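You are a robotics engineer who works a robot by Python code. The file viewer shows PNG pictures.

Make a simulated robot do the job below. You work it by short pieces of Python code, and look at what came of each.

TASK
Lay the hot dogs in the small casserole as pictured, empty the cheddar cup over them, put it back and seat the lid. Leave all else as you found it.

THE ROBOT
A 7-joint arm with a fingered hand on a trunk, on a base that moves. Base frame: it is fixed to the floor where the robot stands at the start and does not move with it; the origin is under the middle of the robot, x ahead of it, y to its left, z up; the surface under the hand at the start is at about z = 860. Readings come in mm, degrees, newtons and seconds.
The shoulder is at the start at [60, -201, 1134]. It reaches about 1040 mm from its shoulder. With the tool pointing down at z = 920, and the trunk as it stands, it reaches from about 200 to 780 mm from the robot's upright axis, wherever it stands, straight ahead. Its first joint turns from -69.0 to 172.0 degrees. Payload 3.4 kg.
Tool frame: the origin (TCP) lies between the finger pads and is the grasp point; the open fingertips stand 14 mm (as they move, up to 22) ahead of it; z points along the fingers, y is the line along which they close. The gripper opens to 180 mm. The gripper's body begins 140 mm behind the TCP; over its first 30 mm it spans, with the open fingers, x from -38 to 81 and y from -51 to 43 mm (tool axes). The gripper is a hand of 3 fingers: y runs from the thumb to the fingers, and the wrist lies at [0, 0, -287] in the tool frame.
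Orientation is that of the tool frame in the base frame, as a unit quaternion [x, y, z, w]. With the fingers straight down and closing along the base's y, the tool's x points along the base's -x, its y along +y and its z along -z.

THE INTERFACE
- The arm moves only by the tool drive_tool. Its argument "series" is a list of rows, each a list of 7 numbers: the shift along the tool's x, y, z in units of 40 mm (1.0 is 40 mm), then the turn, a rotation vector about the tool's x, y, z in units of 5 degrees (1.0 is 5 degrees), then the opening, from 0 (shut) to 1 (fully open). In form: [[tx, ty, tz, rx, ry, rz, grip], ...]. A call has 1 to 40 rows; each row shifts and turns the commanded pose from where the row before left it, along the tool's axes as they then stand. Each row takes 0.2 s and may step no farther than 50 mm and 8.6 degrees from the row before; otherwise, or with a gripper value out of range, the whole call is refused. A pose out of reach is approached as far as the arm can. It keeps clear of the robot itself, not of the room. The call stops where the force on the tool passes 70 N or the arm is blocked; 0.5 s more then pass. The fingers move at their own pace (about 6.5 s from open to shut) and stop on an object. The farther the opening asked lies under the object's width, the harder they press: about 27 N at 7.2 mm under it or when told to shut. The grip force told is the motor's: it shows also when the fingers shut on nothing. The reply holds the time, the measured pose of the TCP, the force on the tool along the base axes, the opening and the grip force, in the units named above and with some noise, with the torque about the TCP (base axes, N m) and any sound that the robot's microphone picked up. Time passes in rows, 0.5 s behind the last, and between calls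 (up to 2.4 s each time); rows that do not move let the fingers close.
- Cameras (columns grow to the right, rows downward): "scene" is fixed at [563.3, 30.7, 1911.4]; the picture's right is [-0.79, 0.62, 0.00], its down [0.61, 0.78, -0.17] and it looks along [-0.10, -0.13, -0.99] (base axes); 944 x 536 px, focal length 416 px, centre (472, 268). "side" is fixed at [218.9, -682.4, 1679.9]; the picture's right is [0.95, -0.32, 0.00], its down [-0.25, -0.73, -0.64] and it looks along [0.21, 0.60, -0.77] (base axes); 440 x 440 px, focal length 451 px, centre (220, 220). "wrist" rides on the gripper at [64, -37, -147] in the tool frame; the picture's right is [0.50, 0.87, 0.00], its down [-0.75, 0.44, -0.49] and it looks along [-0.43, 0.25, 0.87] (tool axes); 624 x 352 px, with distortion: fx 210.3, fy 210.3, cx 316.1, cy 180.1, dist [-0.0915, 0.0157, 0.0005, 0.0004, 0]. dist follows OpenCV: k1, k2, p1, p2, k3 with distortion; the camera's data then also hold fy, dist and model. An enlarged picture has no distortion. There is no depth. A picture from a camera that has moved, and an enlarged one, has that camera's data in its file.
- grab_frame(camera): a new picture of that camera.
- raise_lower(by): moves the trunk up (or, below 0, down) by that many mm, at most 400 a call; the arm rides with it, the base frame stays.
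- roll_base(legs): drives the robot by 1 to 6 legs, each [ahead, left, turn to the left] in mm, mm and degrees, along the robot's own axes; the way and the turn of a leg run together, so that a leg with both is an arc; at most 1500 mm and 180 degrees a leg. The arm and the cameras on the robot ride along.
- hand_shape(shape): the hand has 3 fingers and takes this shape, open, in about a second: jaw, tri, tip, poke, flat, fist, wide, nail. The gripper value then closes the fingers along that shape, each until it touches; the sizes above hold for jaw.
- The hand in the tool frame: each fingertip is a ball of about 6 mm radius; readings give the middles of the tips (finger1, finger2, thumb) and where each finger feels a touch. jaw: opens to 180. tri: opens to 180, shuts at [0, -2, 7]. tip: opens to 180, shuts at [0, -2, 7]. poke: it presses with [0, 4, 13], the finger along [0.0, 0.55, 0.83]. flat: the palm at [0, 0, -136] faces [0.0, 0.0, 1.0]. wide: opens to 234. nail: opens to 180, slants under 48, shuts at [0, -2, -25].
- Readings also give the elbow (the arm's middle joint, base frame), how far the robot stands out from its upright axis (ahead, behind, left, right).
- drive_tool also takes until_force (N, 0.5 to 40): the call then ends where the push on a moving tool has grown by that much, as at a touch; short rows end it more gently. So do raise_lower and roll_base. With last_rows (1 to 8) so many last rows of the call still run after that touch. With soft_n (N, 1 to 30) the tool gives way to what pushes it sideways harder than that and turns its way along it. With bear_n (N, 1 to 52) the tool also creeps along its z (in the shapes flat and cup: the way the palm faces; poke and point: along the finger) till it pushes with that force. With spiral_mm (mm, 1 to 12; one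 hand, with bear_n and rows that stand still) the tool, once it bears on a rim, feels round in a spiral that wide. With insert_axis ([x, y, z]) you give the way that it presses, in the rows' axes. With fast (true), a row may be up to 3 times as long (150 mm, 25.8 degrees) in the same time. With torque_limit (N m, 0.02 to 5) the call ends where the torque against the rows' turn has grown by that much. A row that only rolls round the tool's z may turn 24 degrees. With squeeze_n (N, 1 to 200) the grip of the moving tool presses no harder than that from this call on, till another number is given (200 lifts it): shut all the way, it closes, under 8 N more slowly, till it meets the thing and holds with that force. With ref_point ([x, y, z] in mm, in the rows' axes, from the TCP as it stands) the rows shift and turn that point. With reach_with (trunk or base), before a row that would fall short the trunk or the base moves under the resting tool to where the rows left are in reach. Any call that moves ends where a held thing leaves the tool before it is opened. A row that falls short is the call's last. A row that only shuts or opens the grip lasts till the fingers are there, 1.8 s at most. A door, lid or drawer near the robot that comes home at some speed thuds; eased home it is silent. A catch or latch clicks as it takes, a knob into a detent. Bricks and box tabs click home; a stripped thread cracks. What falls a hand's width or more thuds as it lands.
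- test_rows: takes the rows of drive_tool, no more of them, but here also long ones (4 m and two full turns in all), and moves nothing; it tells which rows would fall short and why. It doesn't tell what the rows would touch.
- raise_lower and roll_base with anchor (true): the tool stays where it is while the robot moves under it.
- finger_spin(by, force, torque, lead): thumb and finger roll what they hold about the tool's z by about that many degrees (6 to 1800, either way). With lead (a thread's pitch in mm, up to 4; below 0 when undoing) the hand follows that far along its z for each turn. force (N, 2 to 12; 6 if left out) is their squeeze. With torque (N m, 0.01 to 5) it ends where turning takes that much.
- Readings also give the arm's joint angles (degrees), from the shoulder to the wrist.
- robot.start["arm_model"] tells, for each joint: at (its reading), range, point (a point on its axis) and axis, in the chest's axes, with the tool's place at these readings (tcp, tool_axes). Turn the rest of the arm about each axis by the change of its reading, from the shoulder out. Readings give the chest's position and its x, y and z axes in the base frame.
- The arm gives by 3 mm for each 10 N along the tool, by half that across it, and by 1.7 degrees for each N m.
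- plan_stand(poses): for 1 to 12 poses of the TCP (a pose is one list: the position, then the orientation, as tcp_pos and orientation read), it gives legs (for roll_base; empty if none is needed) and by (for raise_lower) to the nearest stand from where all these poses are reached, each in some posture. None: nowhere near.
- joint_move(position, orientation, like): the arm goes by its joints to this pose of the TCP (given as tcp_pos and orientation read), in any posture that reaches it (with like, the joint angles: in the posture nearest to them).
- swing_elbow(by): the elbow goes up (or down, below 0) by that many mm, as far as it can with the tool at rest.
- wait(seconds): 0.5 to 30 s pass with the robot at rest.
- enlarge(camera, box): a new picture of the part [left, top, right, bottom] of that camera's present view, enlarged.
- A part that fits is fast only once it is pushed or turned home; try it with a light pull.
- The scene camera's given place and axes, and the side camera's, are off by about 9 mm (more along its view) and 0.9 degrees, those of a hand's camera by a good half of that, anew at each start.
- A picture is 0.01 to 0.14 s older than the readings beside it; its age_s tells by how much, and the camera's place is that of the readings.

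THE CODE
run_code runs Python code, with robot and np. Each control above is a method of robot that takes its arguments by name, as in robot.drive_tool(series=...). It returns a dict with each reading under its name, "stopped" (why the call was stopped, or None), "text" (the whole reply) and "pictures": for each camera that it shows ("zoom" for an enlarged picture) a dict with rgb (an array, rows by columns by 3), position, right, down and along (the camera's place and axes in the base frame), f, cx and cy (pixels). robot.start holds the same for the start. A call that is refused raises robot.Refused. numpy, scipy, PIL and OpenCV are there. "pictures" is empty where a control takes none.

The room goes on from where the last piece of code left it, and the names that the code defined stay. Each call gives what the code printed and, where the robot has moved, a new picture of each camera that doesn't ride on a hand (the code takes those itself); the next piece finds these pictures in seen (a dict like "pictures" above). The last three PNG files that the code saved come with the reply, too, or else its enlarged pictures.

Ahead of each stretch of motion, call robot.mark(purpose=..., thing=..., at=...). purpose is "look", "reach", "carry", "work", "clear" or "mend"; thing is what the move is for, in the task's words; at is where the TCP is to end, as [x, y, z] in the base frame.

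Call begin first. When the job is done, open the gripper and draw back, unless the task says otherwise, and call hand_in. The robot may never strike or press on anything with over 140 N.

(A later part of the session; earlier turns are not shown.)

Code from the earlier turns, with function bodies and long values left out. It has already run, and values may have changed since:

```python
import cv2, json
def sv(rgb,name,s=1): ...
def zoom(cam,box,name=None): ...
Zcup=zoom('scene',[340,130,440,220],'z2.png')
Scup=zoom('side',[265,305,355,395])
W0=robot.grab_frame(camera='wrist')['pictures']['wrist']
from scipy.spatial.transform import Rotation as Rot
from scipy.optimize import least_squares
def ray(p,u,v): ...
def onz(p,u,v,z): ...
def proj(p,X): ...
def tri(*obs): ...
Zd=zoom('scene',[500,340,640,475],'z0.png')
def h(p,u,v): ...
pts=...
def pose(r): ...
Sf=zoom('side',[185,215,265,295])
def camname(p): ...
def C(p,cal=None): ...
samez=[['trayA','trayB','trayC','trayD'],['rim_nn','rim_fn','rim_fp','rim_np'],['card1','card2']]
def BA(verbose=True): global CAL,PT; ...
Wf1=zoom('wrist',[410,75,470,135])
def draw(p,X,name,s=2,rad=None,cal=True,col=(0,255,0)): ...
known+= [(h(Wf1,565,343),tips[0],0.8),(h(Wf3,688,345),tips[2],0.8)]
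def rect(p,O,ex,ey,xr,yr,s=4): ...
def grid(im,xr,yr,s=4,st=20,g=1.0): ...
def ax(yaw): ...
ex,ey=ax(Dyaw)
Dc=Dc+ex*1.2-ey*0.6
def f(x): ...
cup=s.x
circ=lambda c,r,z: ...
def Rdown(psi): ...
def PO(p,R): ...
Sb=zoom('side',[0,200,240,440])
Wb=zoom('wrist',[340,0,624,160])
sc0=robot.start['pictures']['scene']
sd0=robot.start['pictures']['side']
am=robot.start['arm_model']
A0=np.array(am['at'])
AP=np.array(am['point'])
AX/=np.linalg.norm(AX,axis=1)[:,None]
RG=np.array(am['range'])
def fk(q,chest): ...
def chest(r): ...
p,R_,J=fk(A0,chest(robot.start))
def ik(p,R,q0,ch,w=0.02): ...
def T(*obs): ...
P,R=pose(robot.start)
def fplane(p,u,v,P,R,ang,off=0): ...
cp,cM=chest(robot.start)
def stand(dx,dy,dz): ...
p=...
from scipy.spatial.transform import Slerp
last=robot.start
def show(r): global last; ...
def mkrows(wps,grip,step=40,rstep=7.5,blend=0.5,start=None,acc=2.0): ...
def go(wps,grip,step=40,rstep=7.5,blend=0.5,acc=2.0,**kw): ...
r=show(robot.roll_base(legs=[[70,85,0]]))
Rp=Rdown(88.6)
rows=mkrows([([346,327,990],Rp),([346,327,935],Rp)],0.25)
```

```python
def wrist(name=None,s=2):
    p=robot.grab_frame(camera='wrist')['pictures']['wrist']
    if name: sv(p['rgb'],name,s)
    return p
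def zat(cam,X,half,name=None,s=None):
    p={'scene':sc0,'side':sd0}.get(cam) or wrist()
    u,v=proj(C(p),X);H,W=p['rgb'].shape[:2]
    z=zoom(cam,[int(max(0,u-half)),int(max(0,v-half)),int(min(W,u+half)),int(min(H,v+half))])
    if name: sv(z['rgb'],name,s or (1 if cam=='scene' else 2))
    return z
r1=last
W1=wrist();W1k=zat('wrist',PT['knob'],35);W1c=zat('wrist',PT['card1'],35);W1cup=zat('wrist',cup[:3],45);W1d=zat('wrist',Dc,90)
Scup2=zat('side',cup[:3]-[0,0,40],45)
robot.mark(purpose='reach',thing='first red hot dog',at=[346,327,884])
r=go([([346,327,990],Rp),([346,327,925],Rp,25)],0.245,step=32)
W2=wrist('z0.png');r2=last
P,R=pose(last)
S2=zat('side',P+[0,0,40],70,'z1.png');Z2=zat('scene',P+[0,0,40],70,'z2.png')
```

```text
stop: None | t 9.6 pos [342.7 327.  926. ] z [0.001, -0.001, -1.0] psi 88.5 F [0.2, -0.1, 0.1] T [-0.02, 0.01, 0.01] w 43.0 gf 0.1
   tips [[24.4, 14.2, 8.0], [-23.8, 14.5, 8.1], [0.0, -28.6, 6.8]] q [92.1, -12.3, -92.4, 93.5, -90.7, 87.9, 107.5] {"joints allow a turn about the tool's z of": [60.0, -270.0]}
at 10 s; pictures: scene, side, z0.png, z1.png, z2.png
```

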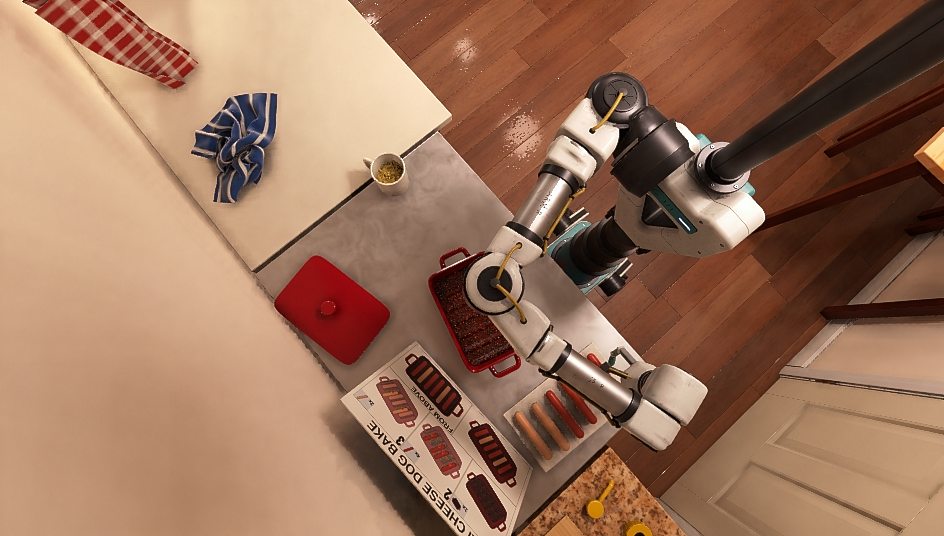

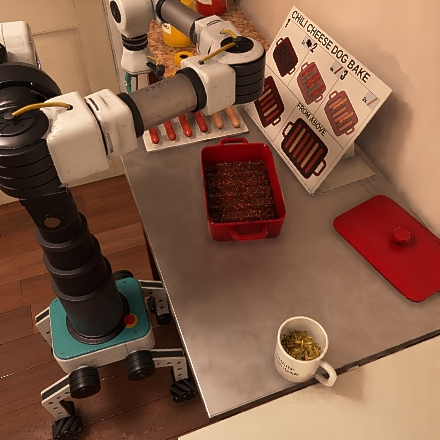

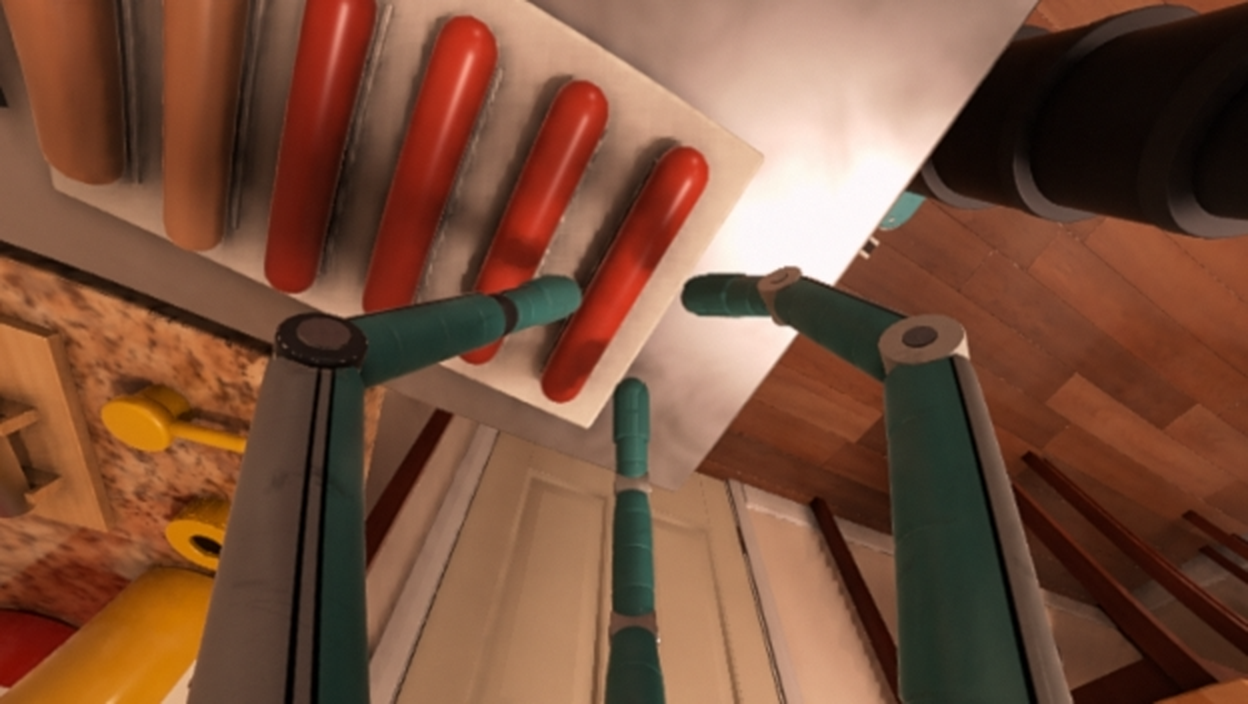

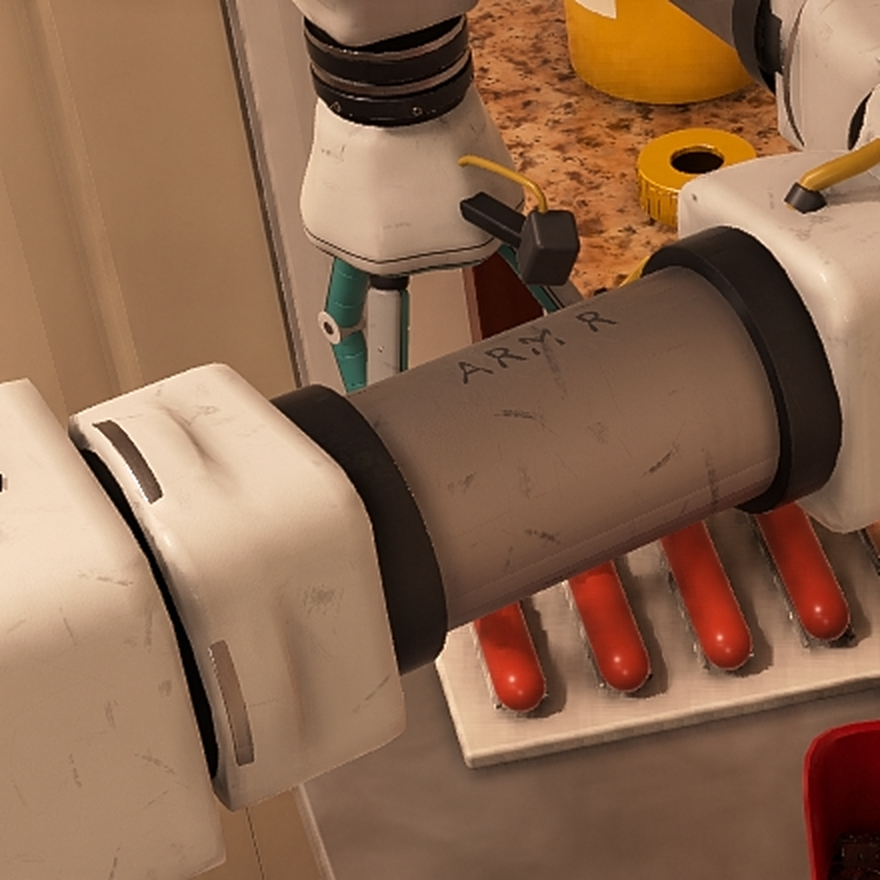

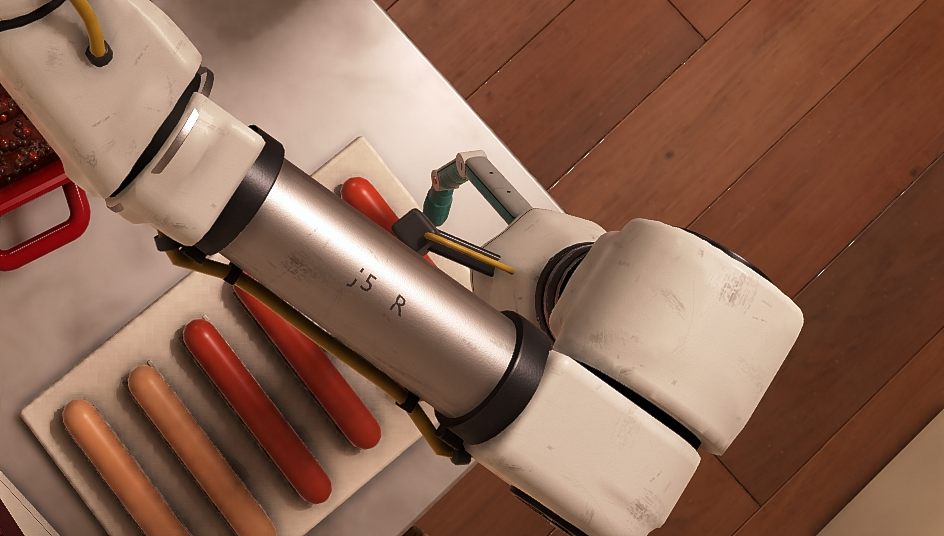

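```python
for nm,uv in {'pip':(921,336),'dip':(781,277)}.items(): print(nm,fplane(*h(W2,*uv),P,R,30,-10.7))
W2a=zat('wrist',PT['trayA'],30);W2b=zat('wrist',PT['trayB'],30);W2c=zat('wrist',PT['trayC'],30)
def tile(items,name,s=2,w=360):
    out=[]
    for p,X in items:
        uv=proj(C(p),X);u0,v0=int(uv[0]-w/2/s),int(uv[1]-w/2/s)
        M=np.array([[s,0,-u0*s],[0,s,-v0*s]],float)
        im=cv2.warpAffine(np.ascontiguousarray(p['rgb']).astype(np.uint8),M,(w,w),flags=cv2.INTER_CUBIC)
        cv2.circle(im,(int((uv[0]-u0)*s),int((uv[1]-v0)*s)),2,(0,255,0),1);out.append((im,p,u0,v0))
    while len(out)%3: out.append((np.zeros((w,w,3),np.uint8),None,0,0))
    sv(np.vstack([np.hstack([o[0] for o in out[i:i+3]]) for i in range(0,len(out),3)]),name)
    def get(x,y):
        im,p,u0,v0=out[int(y//w)*3+int(x//w)];return (p,u0+(x%w)/s,v0+(y%w)/s)
    return get
g=tile([(W2a,PT['trayA']),(W2b,PT['trayB']),(W2c,PT['trayC']),(W1k,PT['knob']),(W1c,PT['card1']),(Z2,P+R.apply(last['fingertips'][0]))],'z0.png')
sv(grid(rect(W2,[0,0,878],[1,0,0],[0,1,0],(310,630),(230,430),s=3),(310,630),(230,430),s=3),'z1.png')
sv(W1['rgb'],'z2.png',2)
```

```text
pip [ 58.9 -79. ]
dip [ 48.5 -32.8]
at 10 s; pictures: z0.png, z1.png, z2.png
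```

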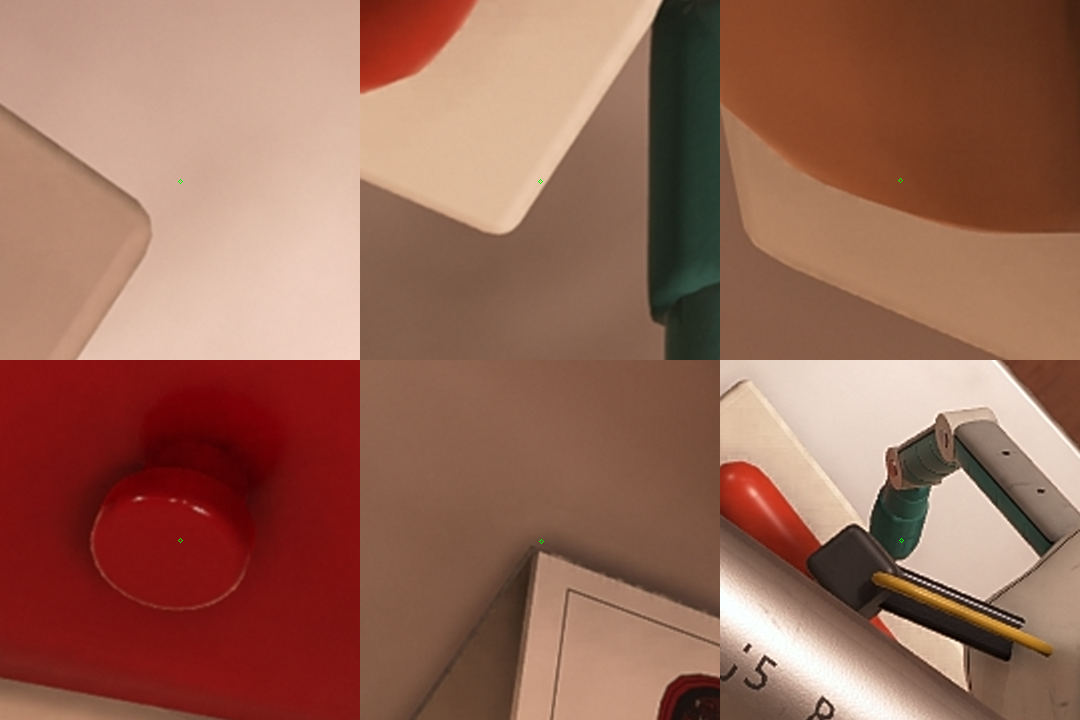

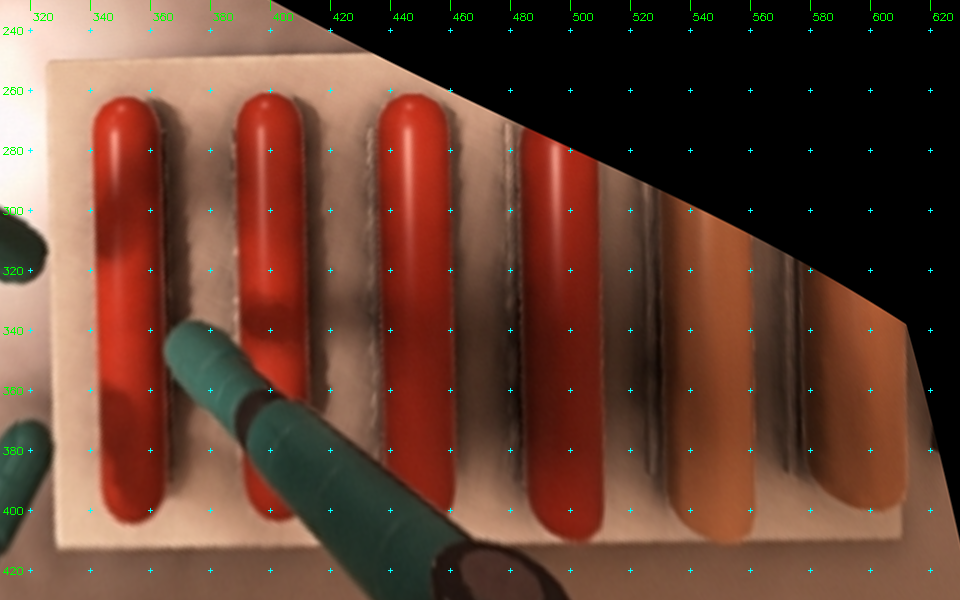

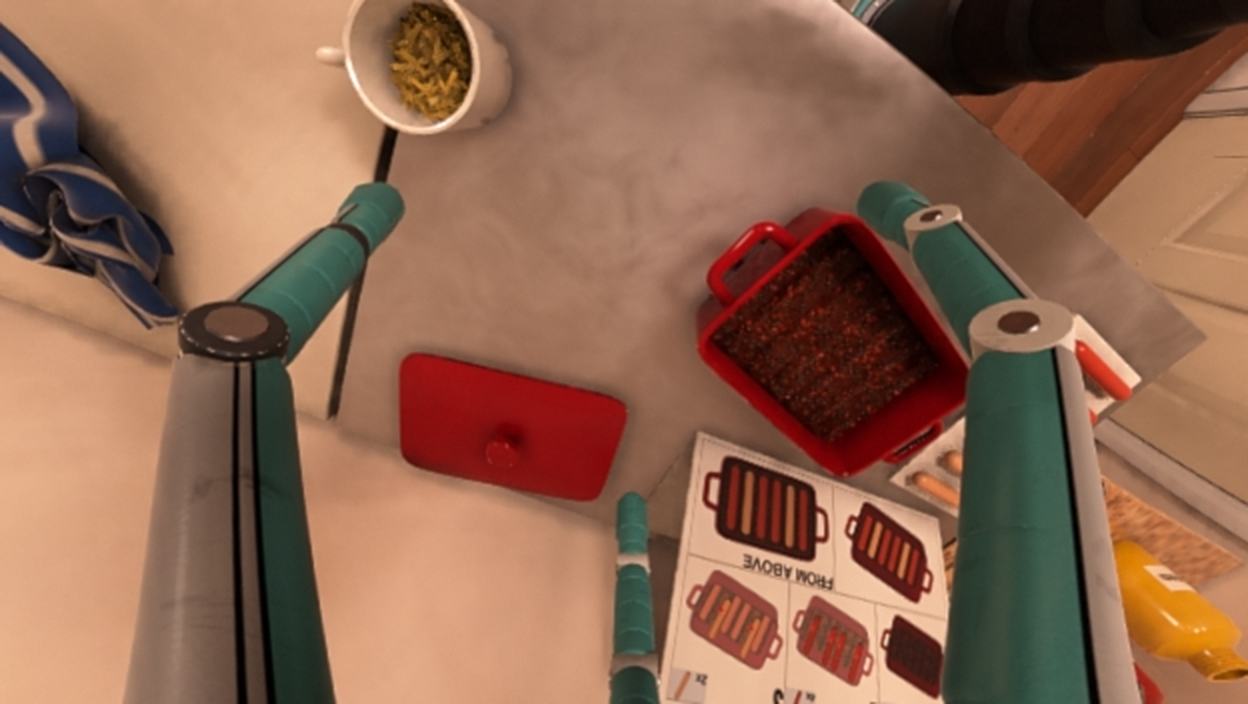

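```python
pts['trayA'].append(g(151,224));pts['trayB'].append(g(506,235));pts['trayC'].append(g(750,246));pts['knob'].append(g(169,549));pts['card1'].append(g(537,548))
pts['trayD'].append(h(W1,889,479));pts['trayB'].append(h(W1,1141,380));pts['card2'].append(h(W1,938,517));pts['tabfar'].append(h(W1,333,419))
known.append((g(893,540),P+R.apply(last['fingertips'][0]),1.0))
zpri={'tabfar':(860,4),'card1':(861,6),'card2':(861,6)}
BA()
sv(np.vstack([grid(rect(p,[0,0,881],[1,0,0],[0,1,0],(310,630),(240,420),s=3),(310,630),(240,420),s=3) for p in (Zd,W2)]),'z0.png')
```

```text
scene [1.02, -3.54, -27.93, -0.32, 1.12, 0.52]
side [0.77, 0.52, 0.52, 0.19, -0.5, -0.29]
wrist [-1.29, -1.44, 7.03, -0.61, 0.36, 0.4]
trayA [322.4 249.8 870.4] [0.4, 1.0, 0.6]
trayB [326.  418.3 870.8] [0.7, 0.7, 0.1, 0.7]
trayC [614.8 410.6 870.7] [0.9, 0.6, 1.1]
trayD [609.6 242.5 870.6] [0.3, 0.5, 0.1]
knob [ 785.1 -230.4  902.8] [0.2, 0.4, 0.9, 1.2]
card1 [668.  -34.2 866.1] [0.4, 0.4, 0.9]
card2 [632.8 386.3 866.1] [0.7, 0.4, 1.1]
tabfar [ 889.7 -429.4  860.8] [0.4, 1.6, 7.7]
rim_nn [392.9 -90.  932. ] [1.1, 1.4, 3.0]
rim_fn [ 544.2 -128.4  932.1] [1.3, 2.3]
rim_fp [601.5 110.2 932. ] [2.0, 1.9]
rim_np [448.2 146.  932. ] [1.0, 1.3]
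[1.1, 2.4, 0.5, 0.6, 0.8, 0.8, 3.5] 30.344490415645943
at 10 s; pictures: z0.png
```

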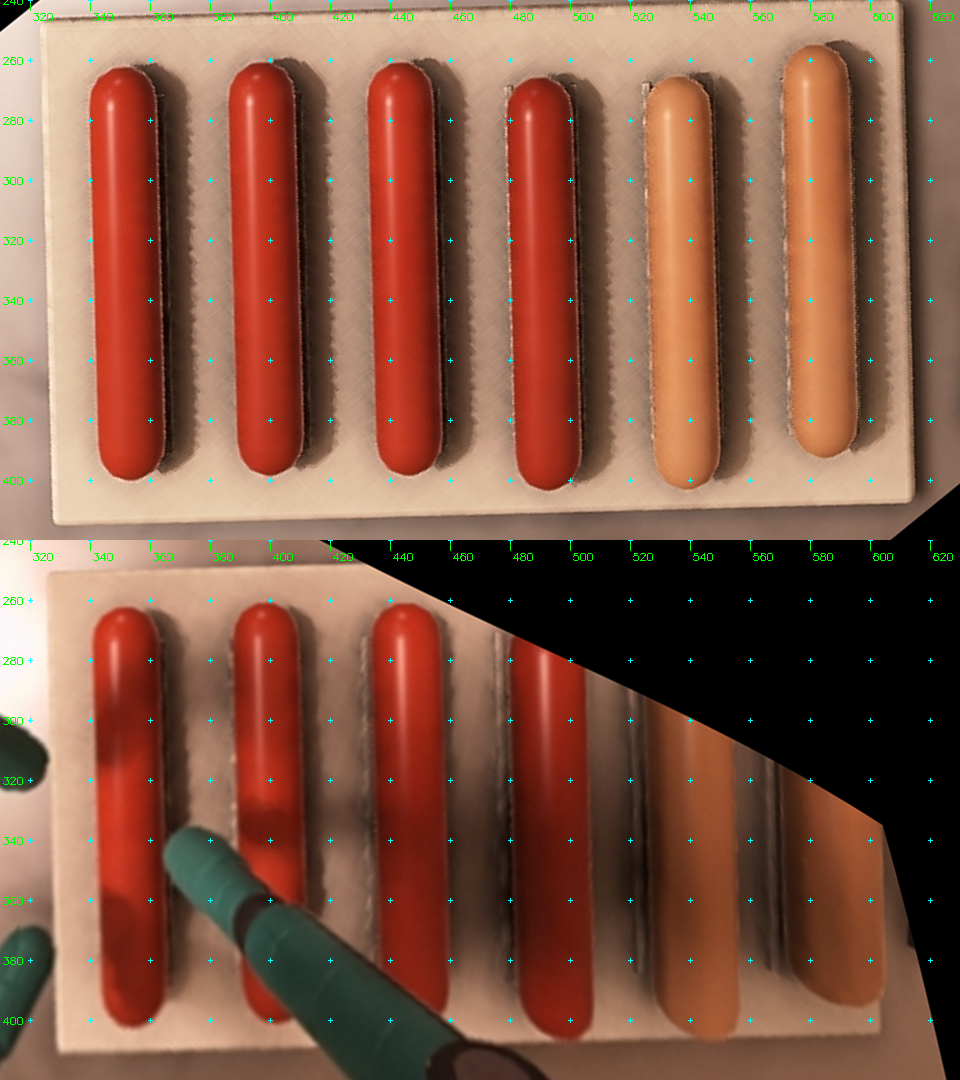

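```python
dogs=[np.array([x,y,882.]) for x,y in [(352.5,331),(398.8,329.5),(445,329.5),(491.2,334.7),(537.3,334),(583.3,323.5)]]
HOLD=np.array([0,-5.8,6.5])
def tcp_for(c,R): return np.array(c)-R.apply(HOLD)
tp=tcp_for(dogs[0],Rp);print(tp)
robot.mark(purpose='reach',thing='first red hot dog',at=tp.tolist())
r=go([(tp+[0,0,18],Rp),(tp,Rp)],0.245,step=8,until_force=3)
if not r['stopped']:
    r=show(robot.drive_tool(series=[[0,0,0,0,0,0,0]],squeeze_n=8));print(r['text'])
W3=wrist('z0.png');zat('wrist',tp,60,'z1.png');
```

```text
[346.7 331.1 888.5]
stop: None | t 11.8 pos [347.6 330.9 890.5] z [0.001, -0.001, -1.0] psi 88.5 F [0.1, 0.2, 0.7] T [-0.02, -0.01, 0.04] w 43.0 gf 0.1
   tips [[24.4, 14.2, 8.0], [-23.8, 14.5, 8.1], [0.0, -28.6, 6.8]] q [89.4, -12.7, -95.6, 91.9, -93.4, 85.4, 106.5] {"joints allow a turn about the tool's z of": [70.0, -270.0]}
stop: None | t 13.8 pos [347.6 330.8 890.3] z [0.001, -0.001, -1.0] psi 88.2 F [-1.0, -1.0, 0.2] T [-0.04, -0.01, -0.03] w 22.9 gf 7.7
   tips [[6.9, 6.7, 4.2], [-5.3, 7.5, 6.2], [0.6, -21.6, 6.8]] q [89.4, -12.6, -95.6, 91.9, -93.4, 85.4, 106.5] {'mean force': [-0.12, 0.17, 0.17], 'touch': [[7.4, 2.7, 5.4], [-5.9, 3.4, 5.4], [-0.2, -17.8, 6.9]], "joints allow a turn about the tool's z of": [70.0, -270.0]}
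clock: 13.8
tcp_pos: [347.6, 330.8, 890.3]
orientation: [-0.696, 0.718, -0.001, 0.0]
contact_force: [-1.0, -1.0, 0.2]
mean force: [-0.12, 0.17, 0.17]
wrist_torque: [-0.04, -0.01, -0.03]
width: 22.9
gripper_force: 7.7
shape: jaw
fingertips: [[6.9, 6.7, 4.2], [-5.3, 7.5, 6.2], [0.6, -21.6, 6.8]]
touch: [[7.4, 2.7, 5.4], [-5.9, 3.4, 5.4], [-0.2, -17.8, 6.9]]
joint angles: [89.4, -12.6, -95.6, 91.9, -93.4, 85.4, 106.5]
elbow: [468.6, 0.4, 1210.3]
joints allow a turn about the tool's z of: [70.0, -270.0]
trunk travel left (down, up): [-341.0, 201.0]
robot x, y, heading: [70.5, 84.4, -0.1]
stands out: [469.0, 286.0, 306.0, 272.0]
chest position: [83.9, 84.9, 1231.7]
chest axes: [[0.999, -0.0011, -0.0455], [0.0011, 1.0, 0.0004], [0.0455, -0.0005, 0.999]]
at 14 s; pictures: scene, side, z0.png, z1.png
```

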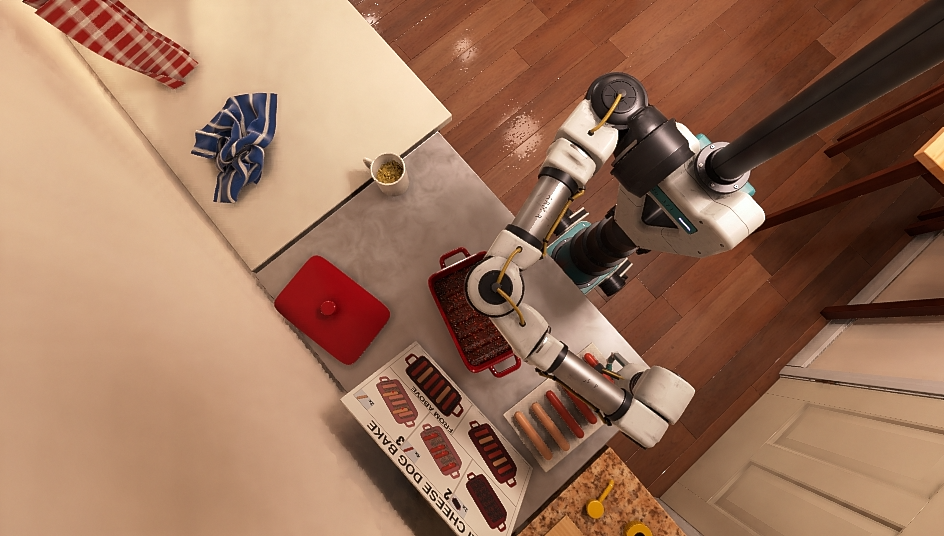

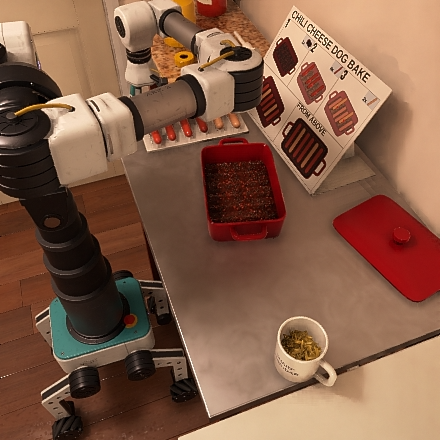

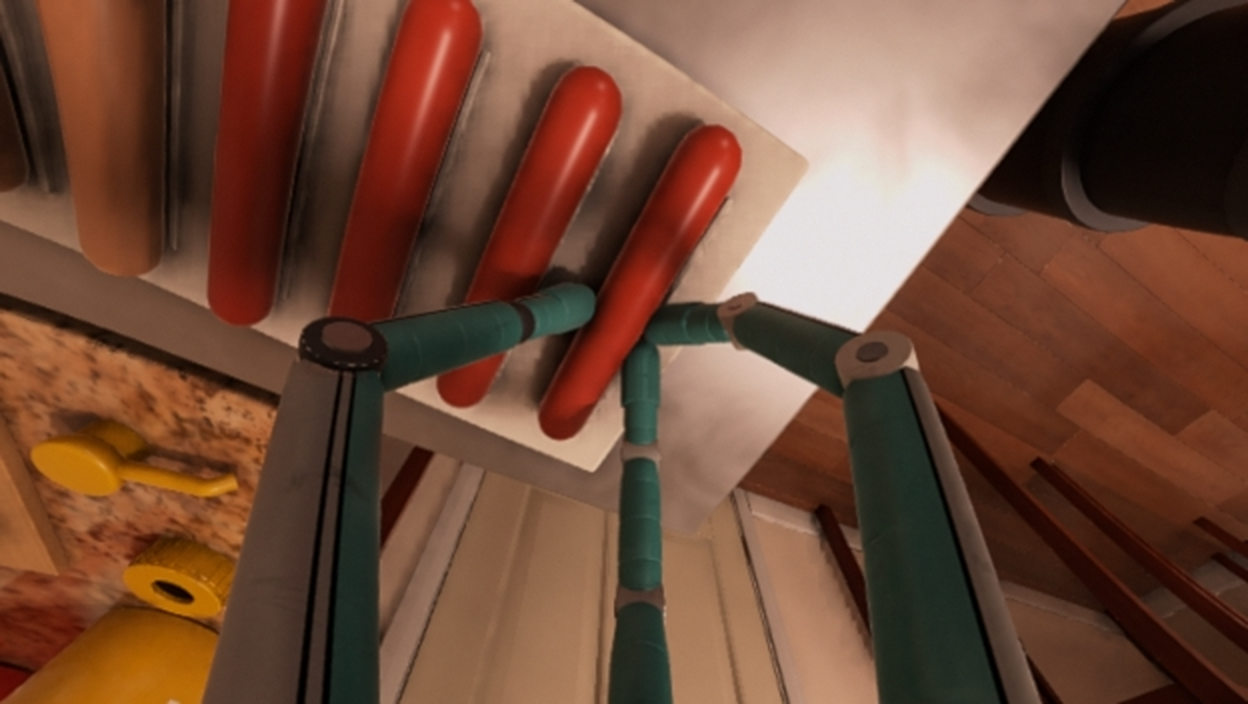

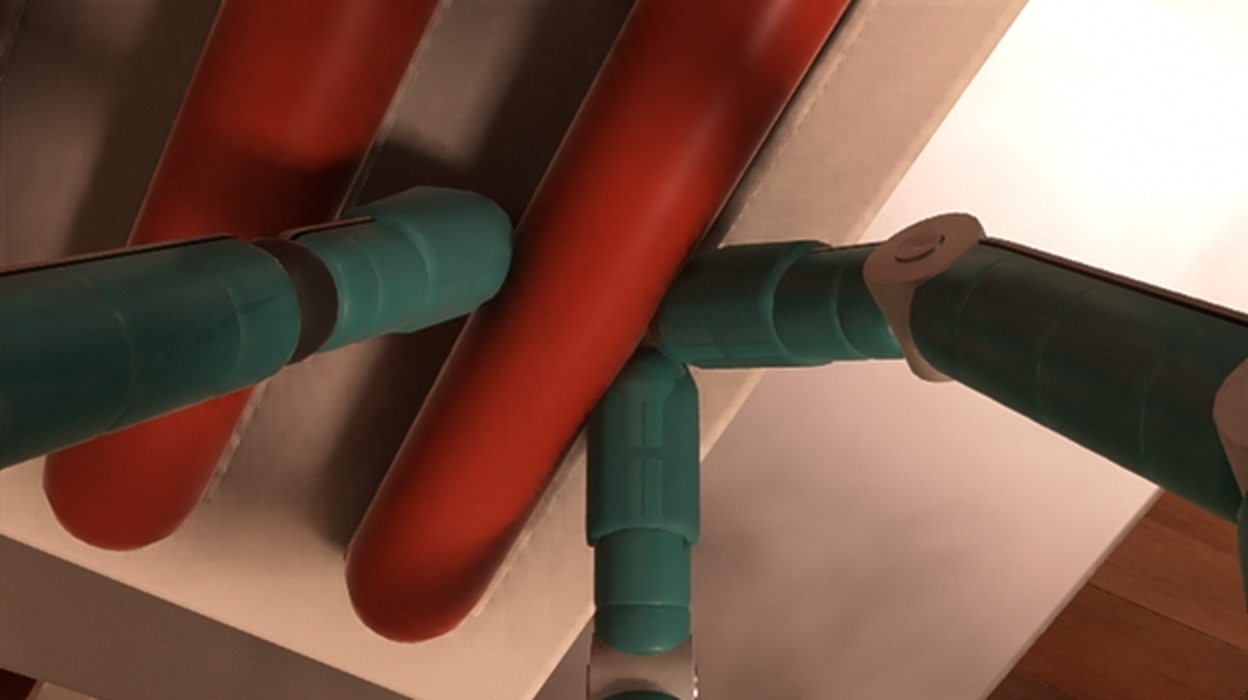

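```python
Dc=np.mean([PT[k] for k in samez[1]],0)+ex*1.2-ey*0.6
e=PT['rim_fp']+PT['rim_np']-PT['rim_fn']-PT['rim_nn'];Dyaw=np.degrees(np.arctan2(e[1],e[0]))-90+0.2;ex,ey=ax(Dyaw);print(Dc,Dyaw)
def slot(i,z): p=Dc+ey*(i-2.5)*36.8;p[2]=z;return p
HOLD=np.array([0,-7.3,7.])
Rs=Rdown(180+Dyaw)
P,R=pose(last)
robot.mark(purpose='carry',thing='first red hot dog',at=tcp_for(slot(2,892),Rs).tolist())
r=go([(P+[0,0,25],R,12),(P+[0,0,90],R,25),(tcp_for(slot(2,985),Rs),Rs),(tcp_for(slot(2,950),Rs),Rs,20)],0,step=32,rstep=6)
W4=wrist('z0.png');r4=last
P,R=pose(last)
def dishview(p,z,g=.6): 
    O=Dc.copy();O[2]=z;return grid(rect(p,O,ey,ex,(-170,170),(-100,100),s=3),(-170,170),(-100,100),s=3,g=g)
sv(np.vstack([dishview(W4,932),dishview(W4,883)]),'z1.png')
def heldview(p,P,R): return grid(rect(p,P+R.apply([0,0,7]),R.apply([1,0,0]),R.apply([0,1,0]),(-90,90),(-40,30),s=5),(-90,90),(-40,30),s=5,st=10,g=.7)
sv(heldview(W4,P,R),'z2.png')
```

```text
[497.7   8.6 932. ] -13.132683124782961
stop: None | t 18.8 pos [495.4 -14.5 954.9] z [-0.002, 0.004, -1.0] psi 167.3 F [1.0, 0.7, -1.1] T [0.02, 0.01, 0.0] w 23.5 gf 7.4
   tips [[6.1, 7.0, 5.3], [-3.7, 6.5, 5.8], [-0.3, -21.1, 6.7]] q [90.4, 43.0, -86.2, 113.0, -90.3, 92.9, -7.3] {'touch': [[5.2, 4.1, 8.0], [-3.1, 4.2, 8.1], [0.0, -18.3, 7.2]], "joints allow a turn about the tool's z of": [180.0, -160.0]}
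at 19 s; pictures: scene, side, z0.png, z1.png, z2.png
```

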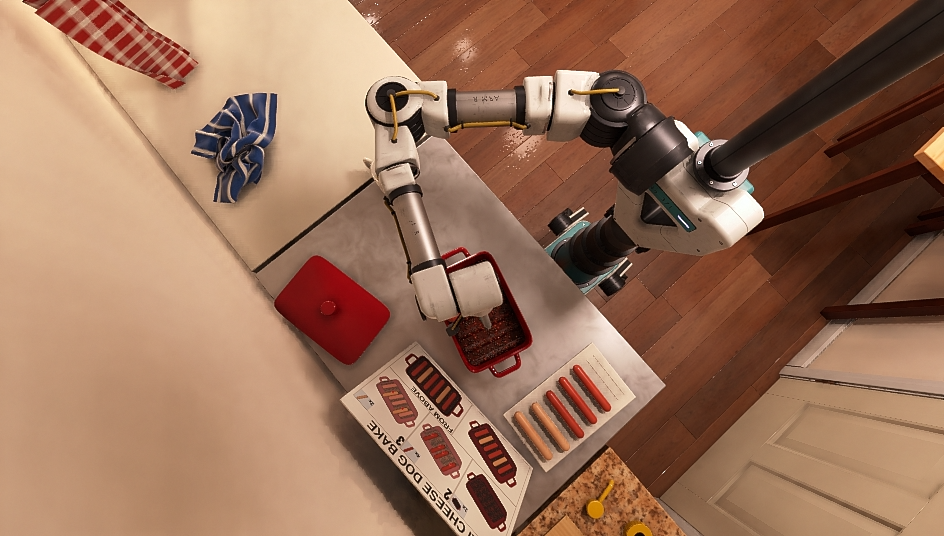

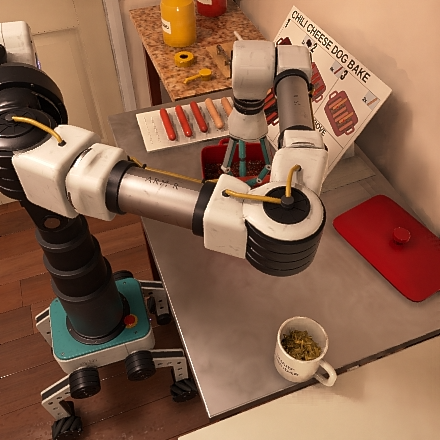

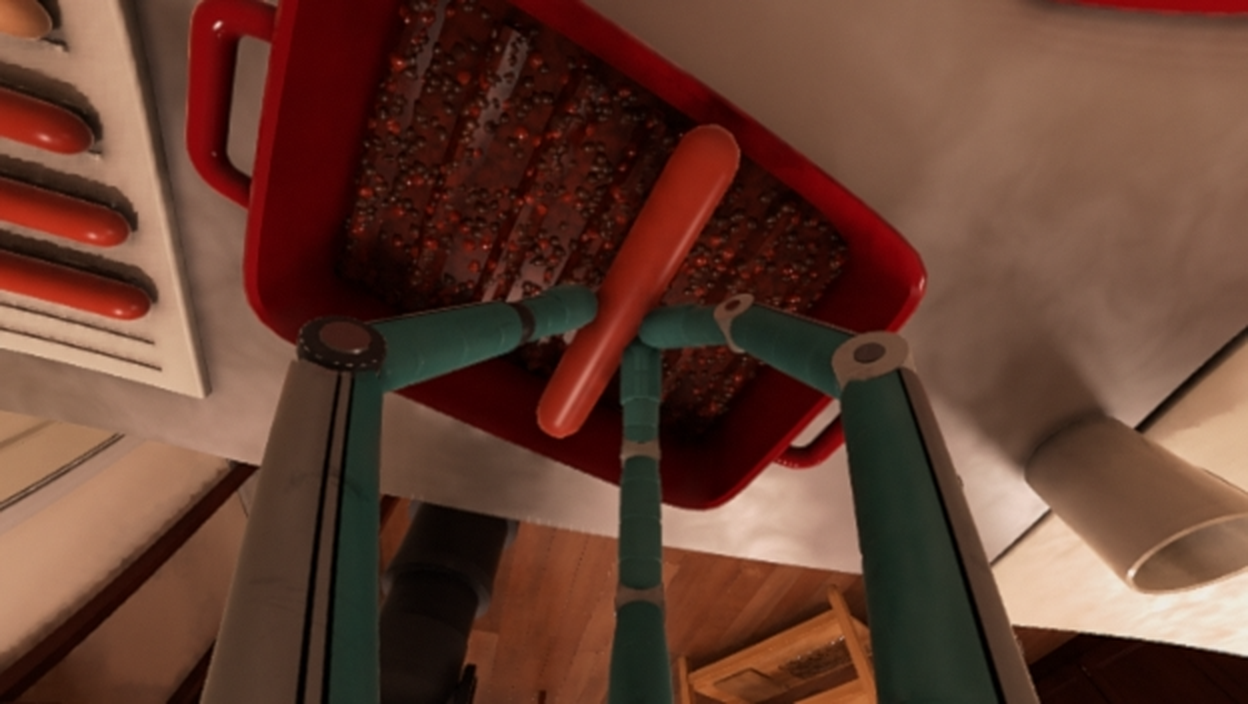

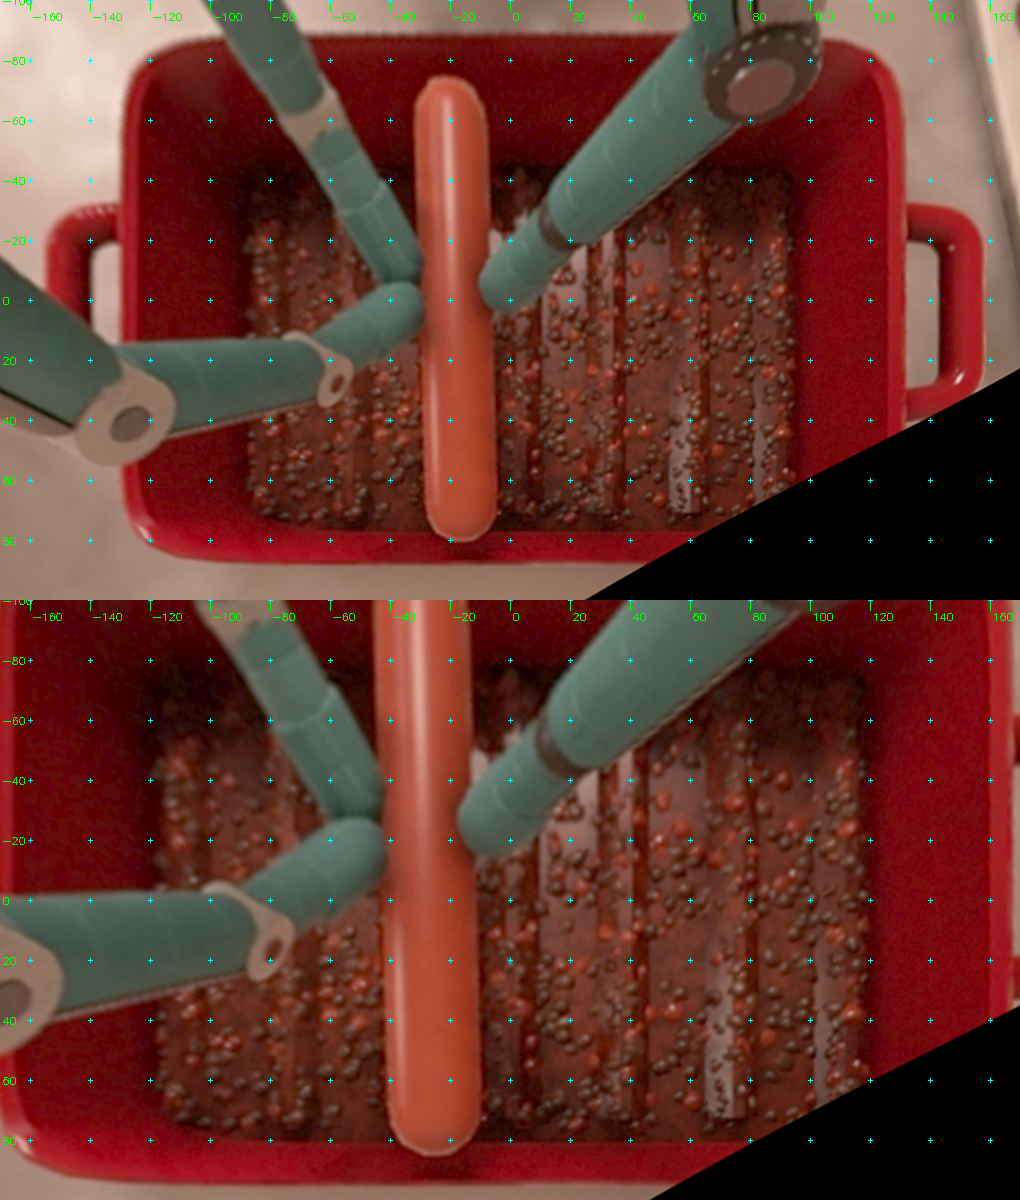

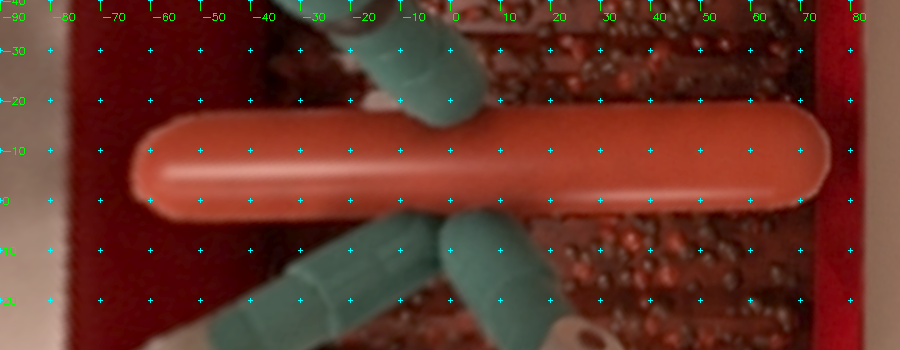

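```python
sv(np.vstack([grid(rect(p,[0,0,882],[1,0,0],[0,1,0],(310,500),(240,420),s=3),(310,500),(240,420),s=3) for p in (W2,W3)]),'z2.png')
Dc=Dc+ey*0.7
HOLD=np.array([7,-7.8,7.])
Rs1=Rdown(180+Dyaw-1.3)
robot.mark(purpose='carry',thing='first red hot dog',at=tcp_for(slot(2,892),Rs1).tolist())
r=go([(tcp_for(slot(2,935),Rs1),Rs1),(tcp_for(slot(2,900),Rs1),Rs1),(tcp_for(slot(2,890),Rs1),Rs1,2.5)],0,step=8,until_force=2.5)
W5=wrist('z0.png');sv(dishview(W5,893),'z1.png')
```

```text
stop: stopped in row 13: the force on the tool changed by as much as was asked; the commanded pose now lies on the row's line, as far along as the tool got | t 22.7 pos [484.3 -13.  897.3] z [0.0, 0.0, -1.0] psi 165.7 F [0.1, 0.3, 0.4] T [0.0, 0.0, 0.02] w 23.6 gf 7.5
   tips [[5.6, 6.1, 4.5], [-4.4, 5.5, 5.1], [-0.4, -23.0, 6.8]] q [85.4, 43.3, -88.8, 114.6, -96.3, 89.0, -4.4] {'touch': [[4.4, 4.0, 7.6], [-2.6, 3.7, 7.4], [-0.2, -17.6, 7.2]], "joints allow a turn about the tool's z of": [180.0, -160.0], 'stopped in row 13': "the force on the tool changed by as much as was asked; the commanded pose now lies on the row's line, as far along as the tool got"}
at 23 s; pictures: scene, side, z2.png, z0.png, z1.png
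```

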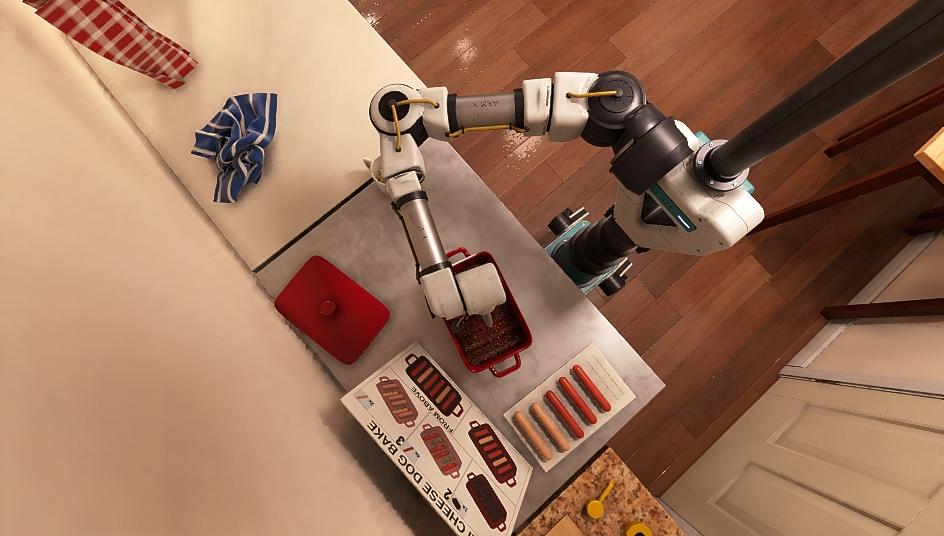

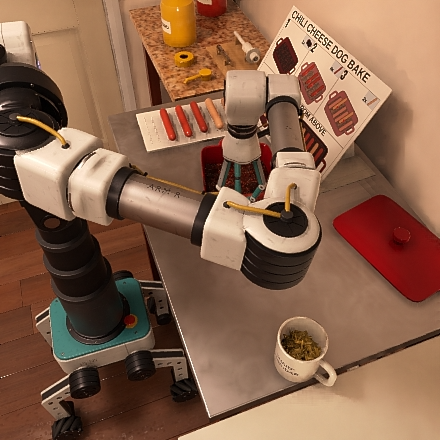

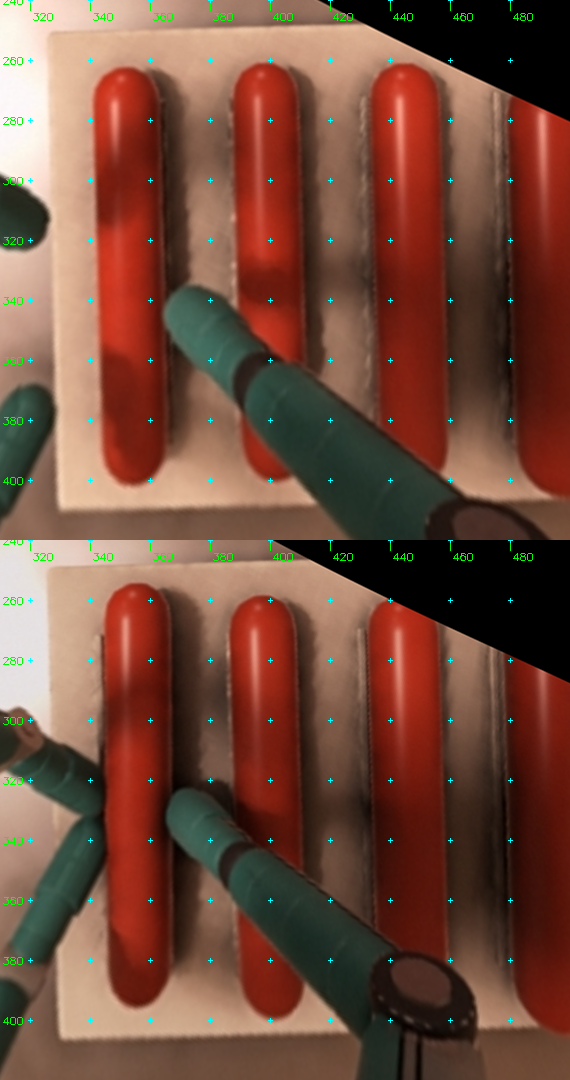

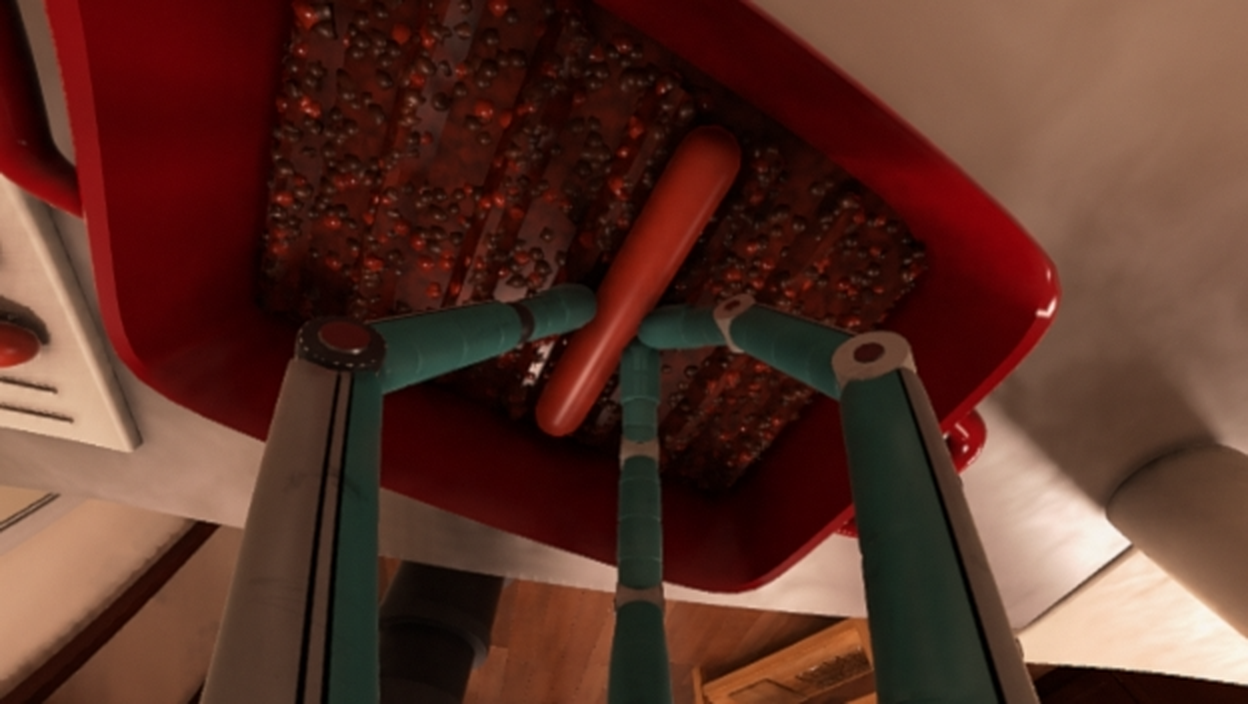

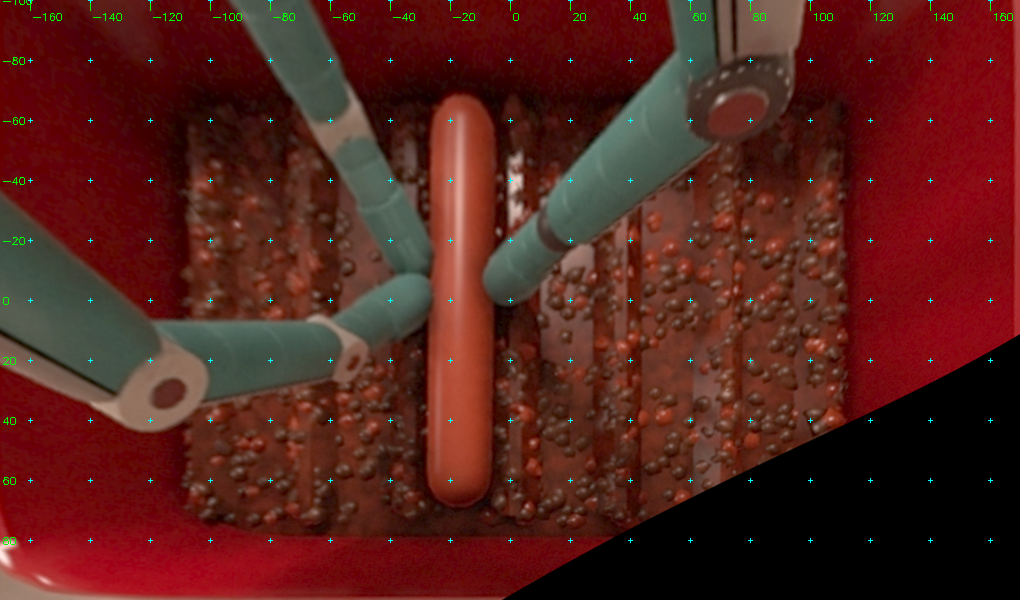

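```python
def release_and_next(i,prev,name,Rpick=None,gopen=0.2,up=None):
    Rpick=Rpick or Rp
    P,R=pose(last)
    u=np.array([0,0,1.]) if up is None else np.array(up)
    robot.mark(purpose='clear',thing=prev,at=(P+u*60).tolist())
    show(robot.drive_tool(series=[[0,0,0,0,0,0,gopen]]))
    P,R=pose(last)
    tp=dogs[i]-Rpick.apply([0,-6.5,6.5])
    robot.mark(purpose='reach',thing=name,at=tp.tolist())
    go([(P+u*20,R,10),(P+u*85,R,28),(tp+[0,0,90],Rpick),(tp+[0,0,28],Rpick,25)],lambda s:gopen if s<.25 else .235,step=38,rstep=7)
    return tp
def descend_grip(tp,Rpick=None):
    Rpick=Rpick or Rp
    r=go([(tp+[0,0,16],Rpick),(tp,Rpick)],0.235,step=6,until_force=3)
    if not r['stopped'] or pose(r)[0][2]<tp[2]+3:
        show(robot.drive_tool(series=[[0,0,0,0,0,0,0]],squeeze_n=8))
    w=wrist();sv(heldview(w,*pose(last)),'z2.png');return w
tp=release_and_next(1,'first red hot dog','second red hot dog')
w=descend_grip(tp)
Sd=zat('side',Dc,60,'z0.png')
```

```text
stop: None | t 24.3 pos [485.  -13.6 897.6] z [-0.0, -0.002, -1.0] psi 165.7 F [0.3, -0.5, -0.5] T [0.01, 0.01, 0.04] w 36.3 gf 0.0
   tips [[21.7, 12.2, 6.2], [-20.1, 11.8, 6.9], [-0.5, -25.2, 7.2]] q [85.4, 43.1, -88.8, 114.6, -96.4, 89.0, -4.3] {'mean force': [0.26, -0.15, 0.32], "joints allow a turn about the tool's z of": [180.0, -160.0]}
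stop: None | t 28.9 pos [392.5 329.8 918.1] z [-0.003, 0.0, -1.0] psi 88.5 F [-0.3, -1.0, 1.4] T [-0.03, 0.0, -0.01] w 42.8 gf 0.0
   tips [[23.9, 14.7, 7.0], [-24.6, 13.1, 7.3], [-0.7, -27.7, 6.9]] q [89.9, -10.3, -91.9, 87.5, -92.4, 88.4, 99.3] {"joints allow a turn about the tool's z of": [70.0, -270.0]}
stop: None | t 31.0 pos [392.4 330.5 888.8] z [-0.003, 0.003, -1.0] psi 88.5 F [0.1, -1.4, -0.2] T [0.0, 0.0, 0.0] w 42.8 gf 0.0
   tips [[23.9, 14.7, 7.0], [-24.6, 13.1, 7.3], [-0.7, -27.7, 6.9]] q [87.8, -10.5, -94.2, 87.0, -94.4, 86.4, 99.2] {"joints allow a turn about the tool's z of": [70.0, -270.0]}
stop: None | t 32.5 pos [392.4 330.4 888.7] z [-0.003, 0.003, -1.0] psi 88.5 F [-0.7, 0.0, -0.2] T [-0.02, -0.02, 0.0] w 24.9 gf 8.2
   tips [[11.1, 9.4, 6.1], [-11.5, 10.1, 6.1], [0.8, -19.5, 7.5]] q [87.8, -10.5, -94.2, 87.1, -94.4, 86.4, 99.2] {'mean force': [-0.27, -0.1, 0.26], 'touch': [[11.2, 5.2, 5.7], [-10.4, 5.4, 6.0], [0.2, -16.3, 7.8]], "joints allow a turn about the tool's z of": [70.0, -270.0]}
at 33 s; pictures: scene, side, z2.png, z0.png
```

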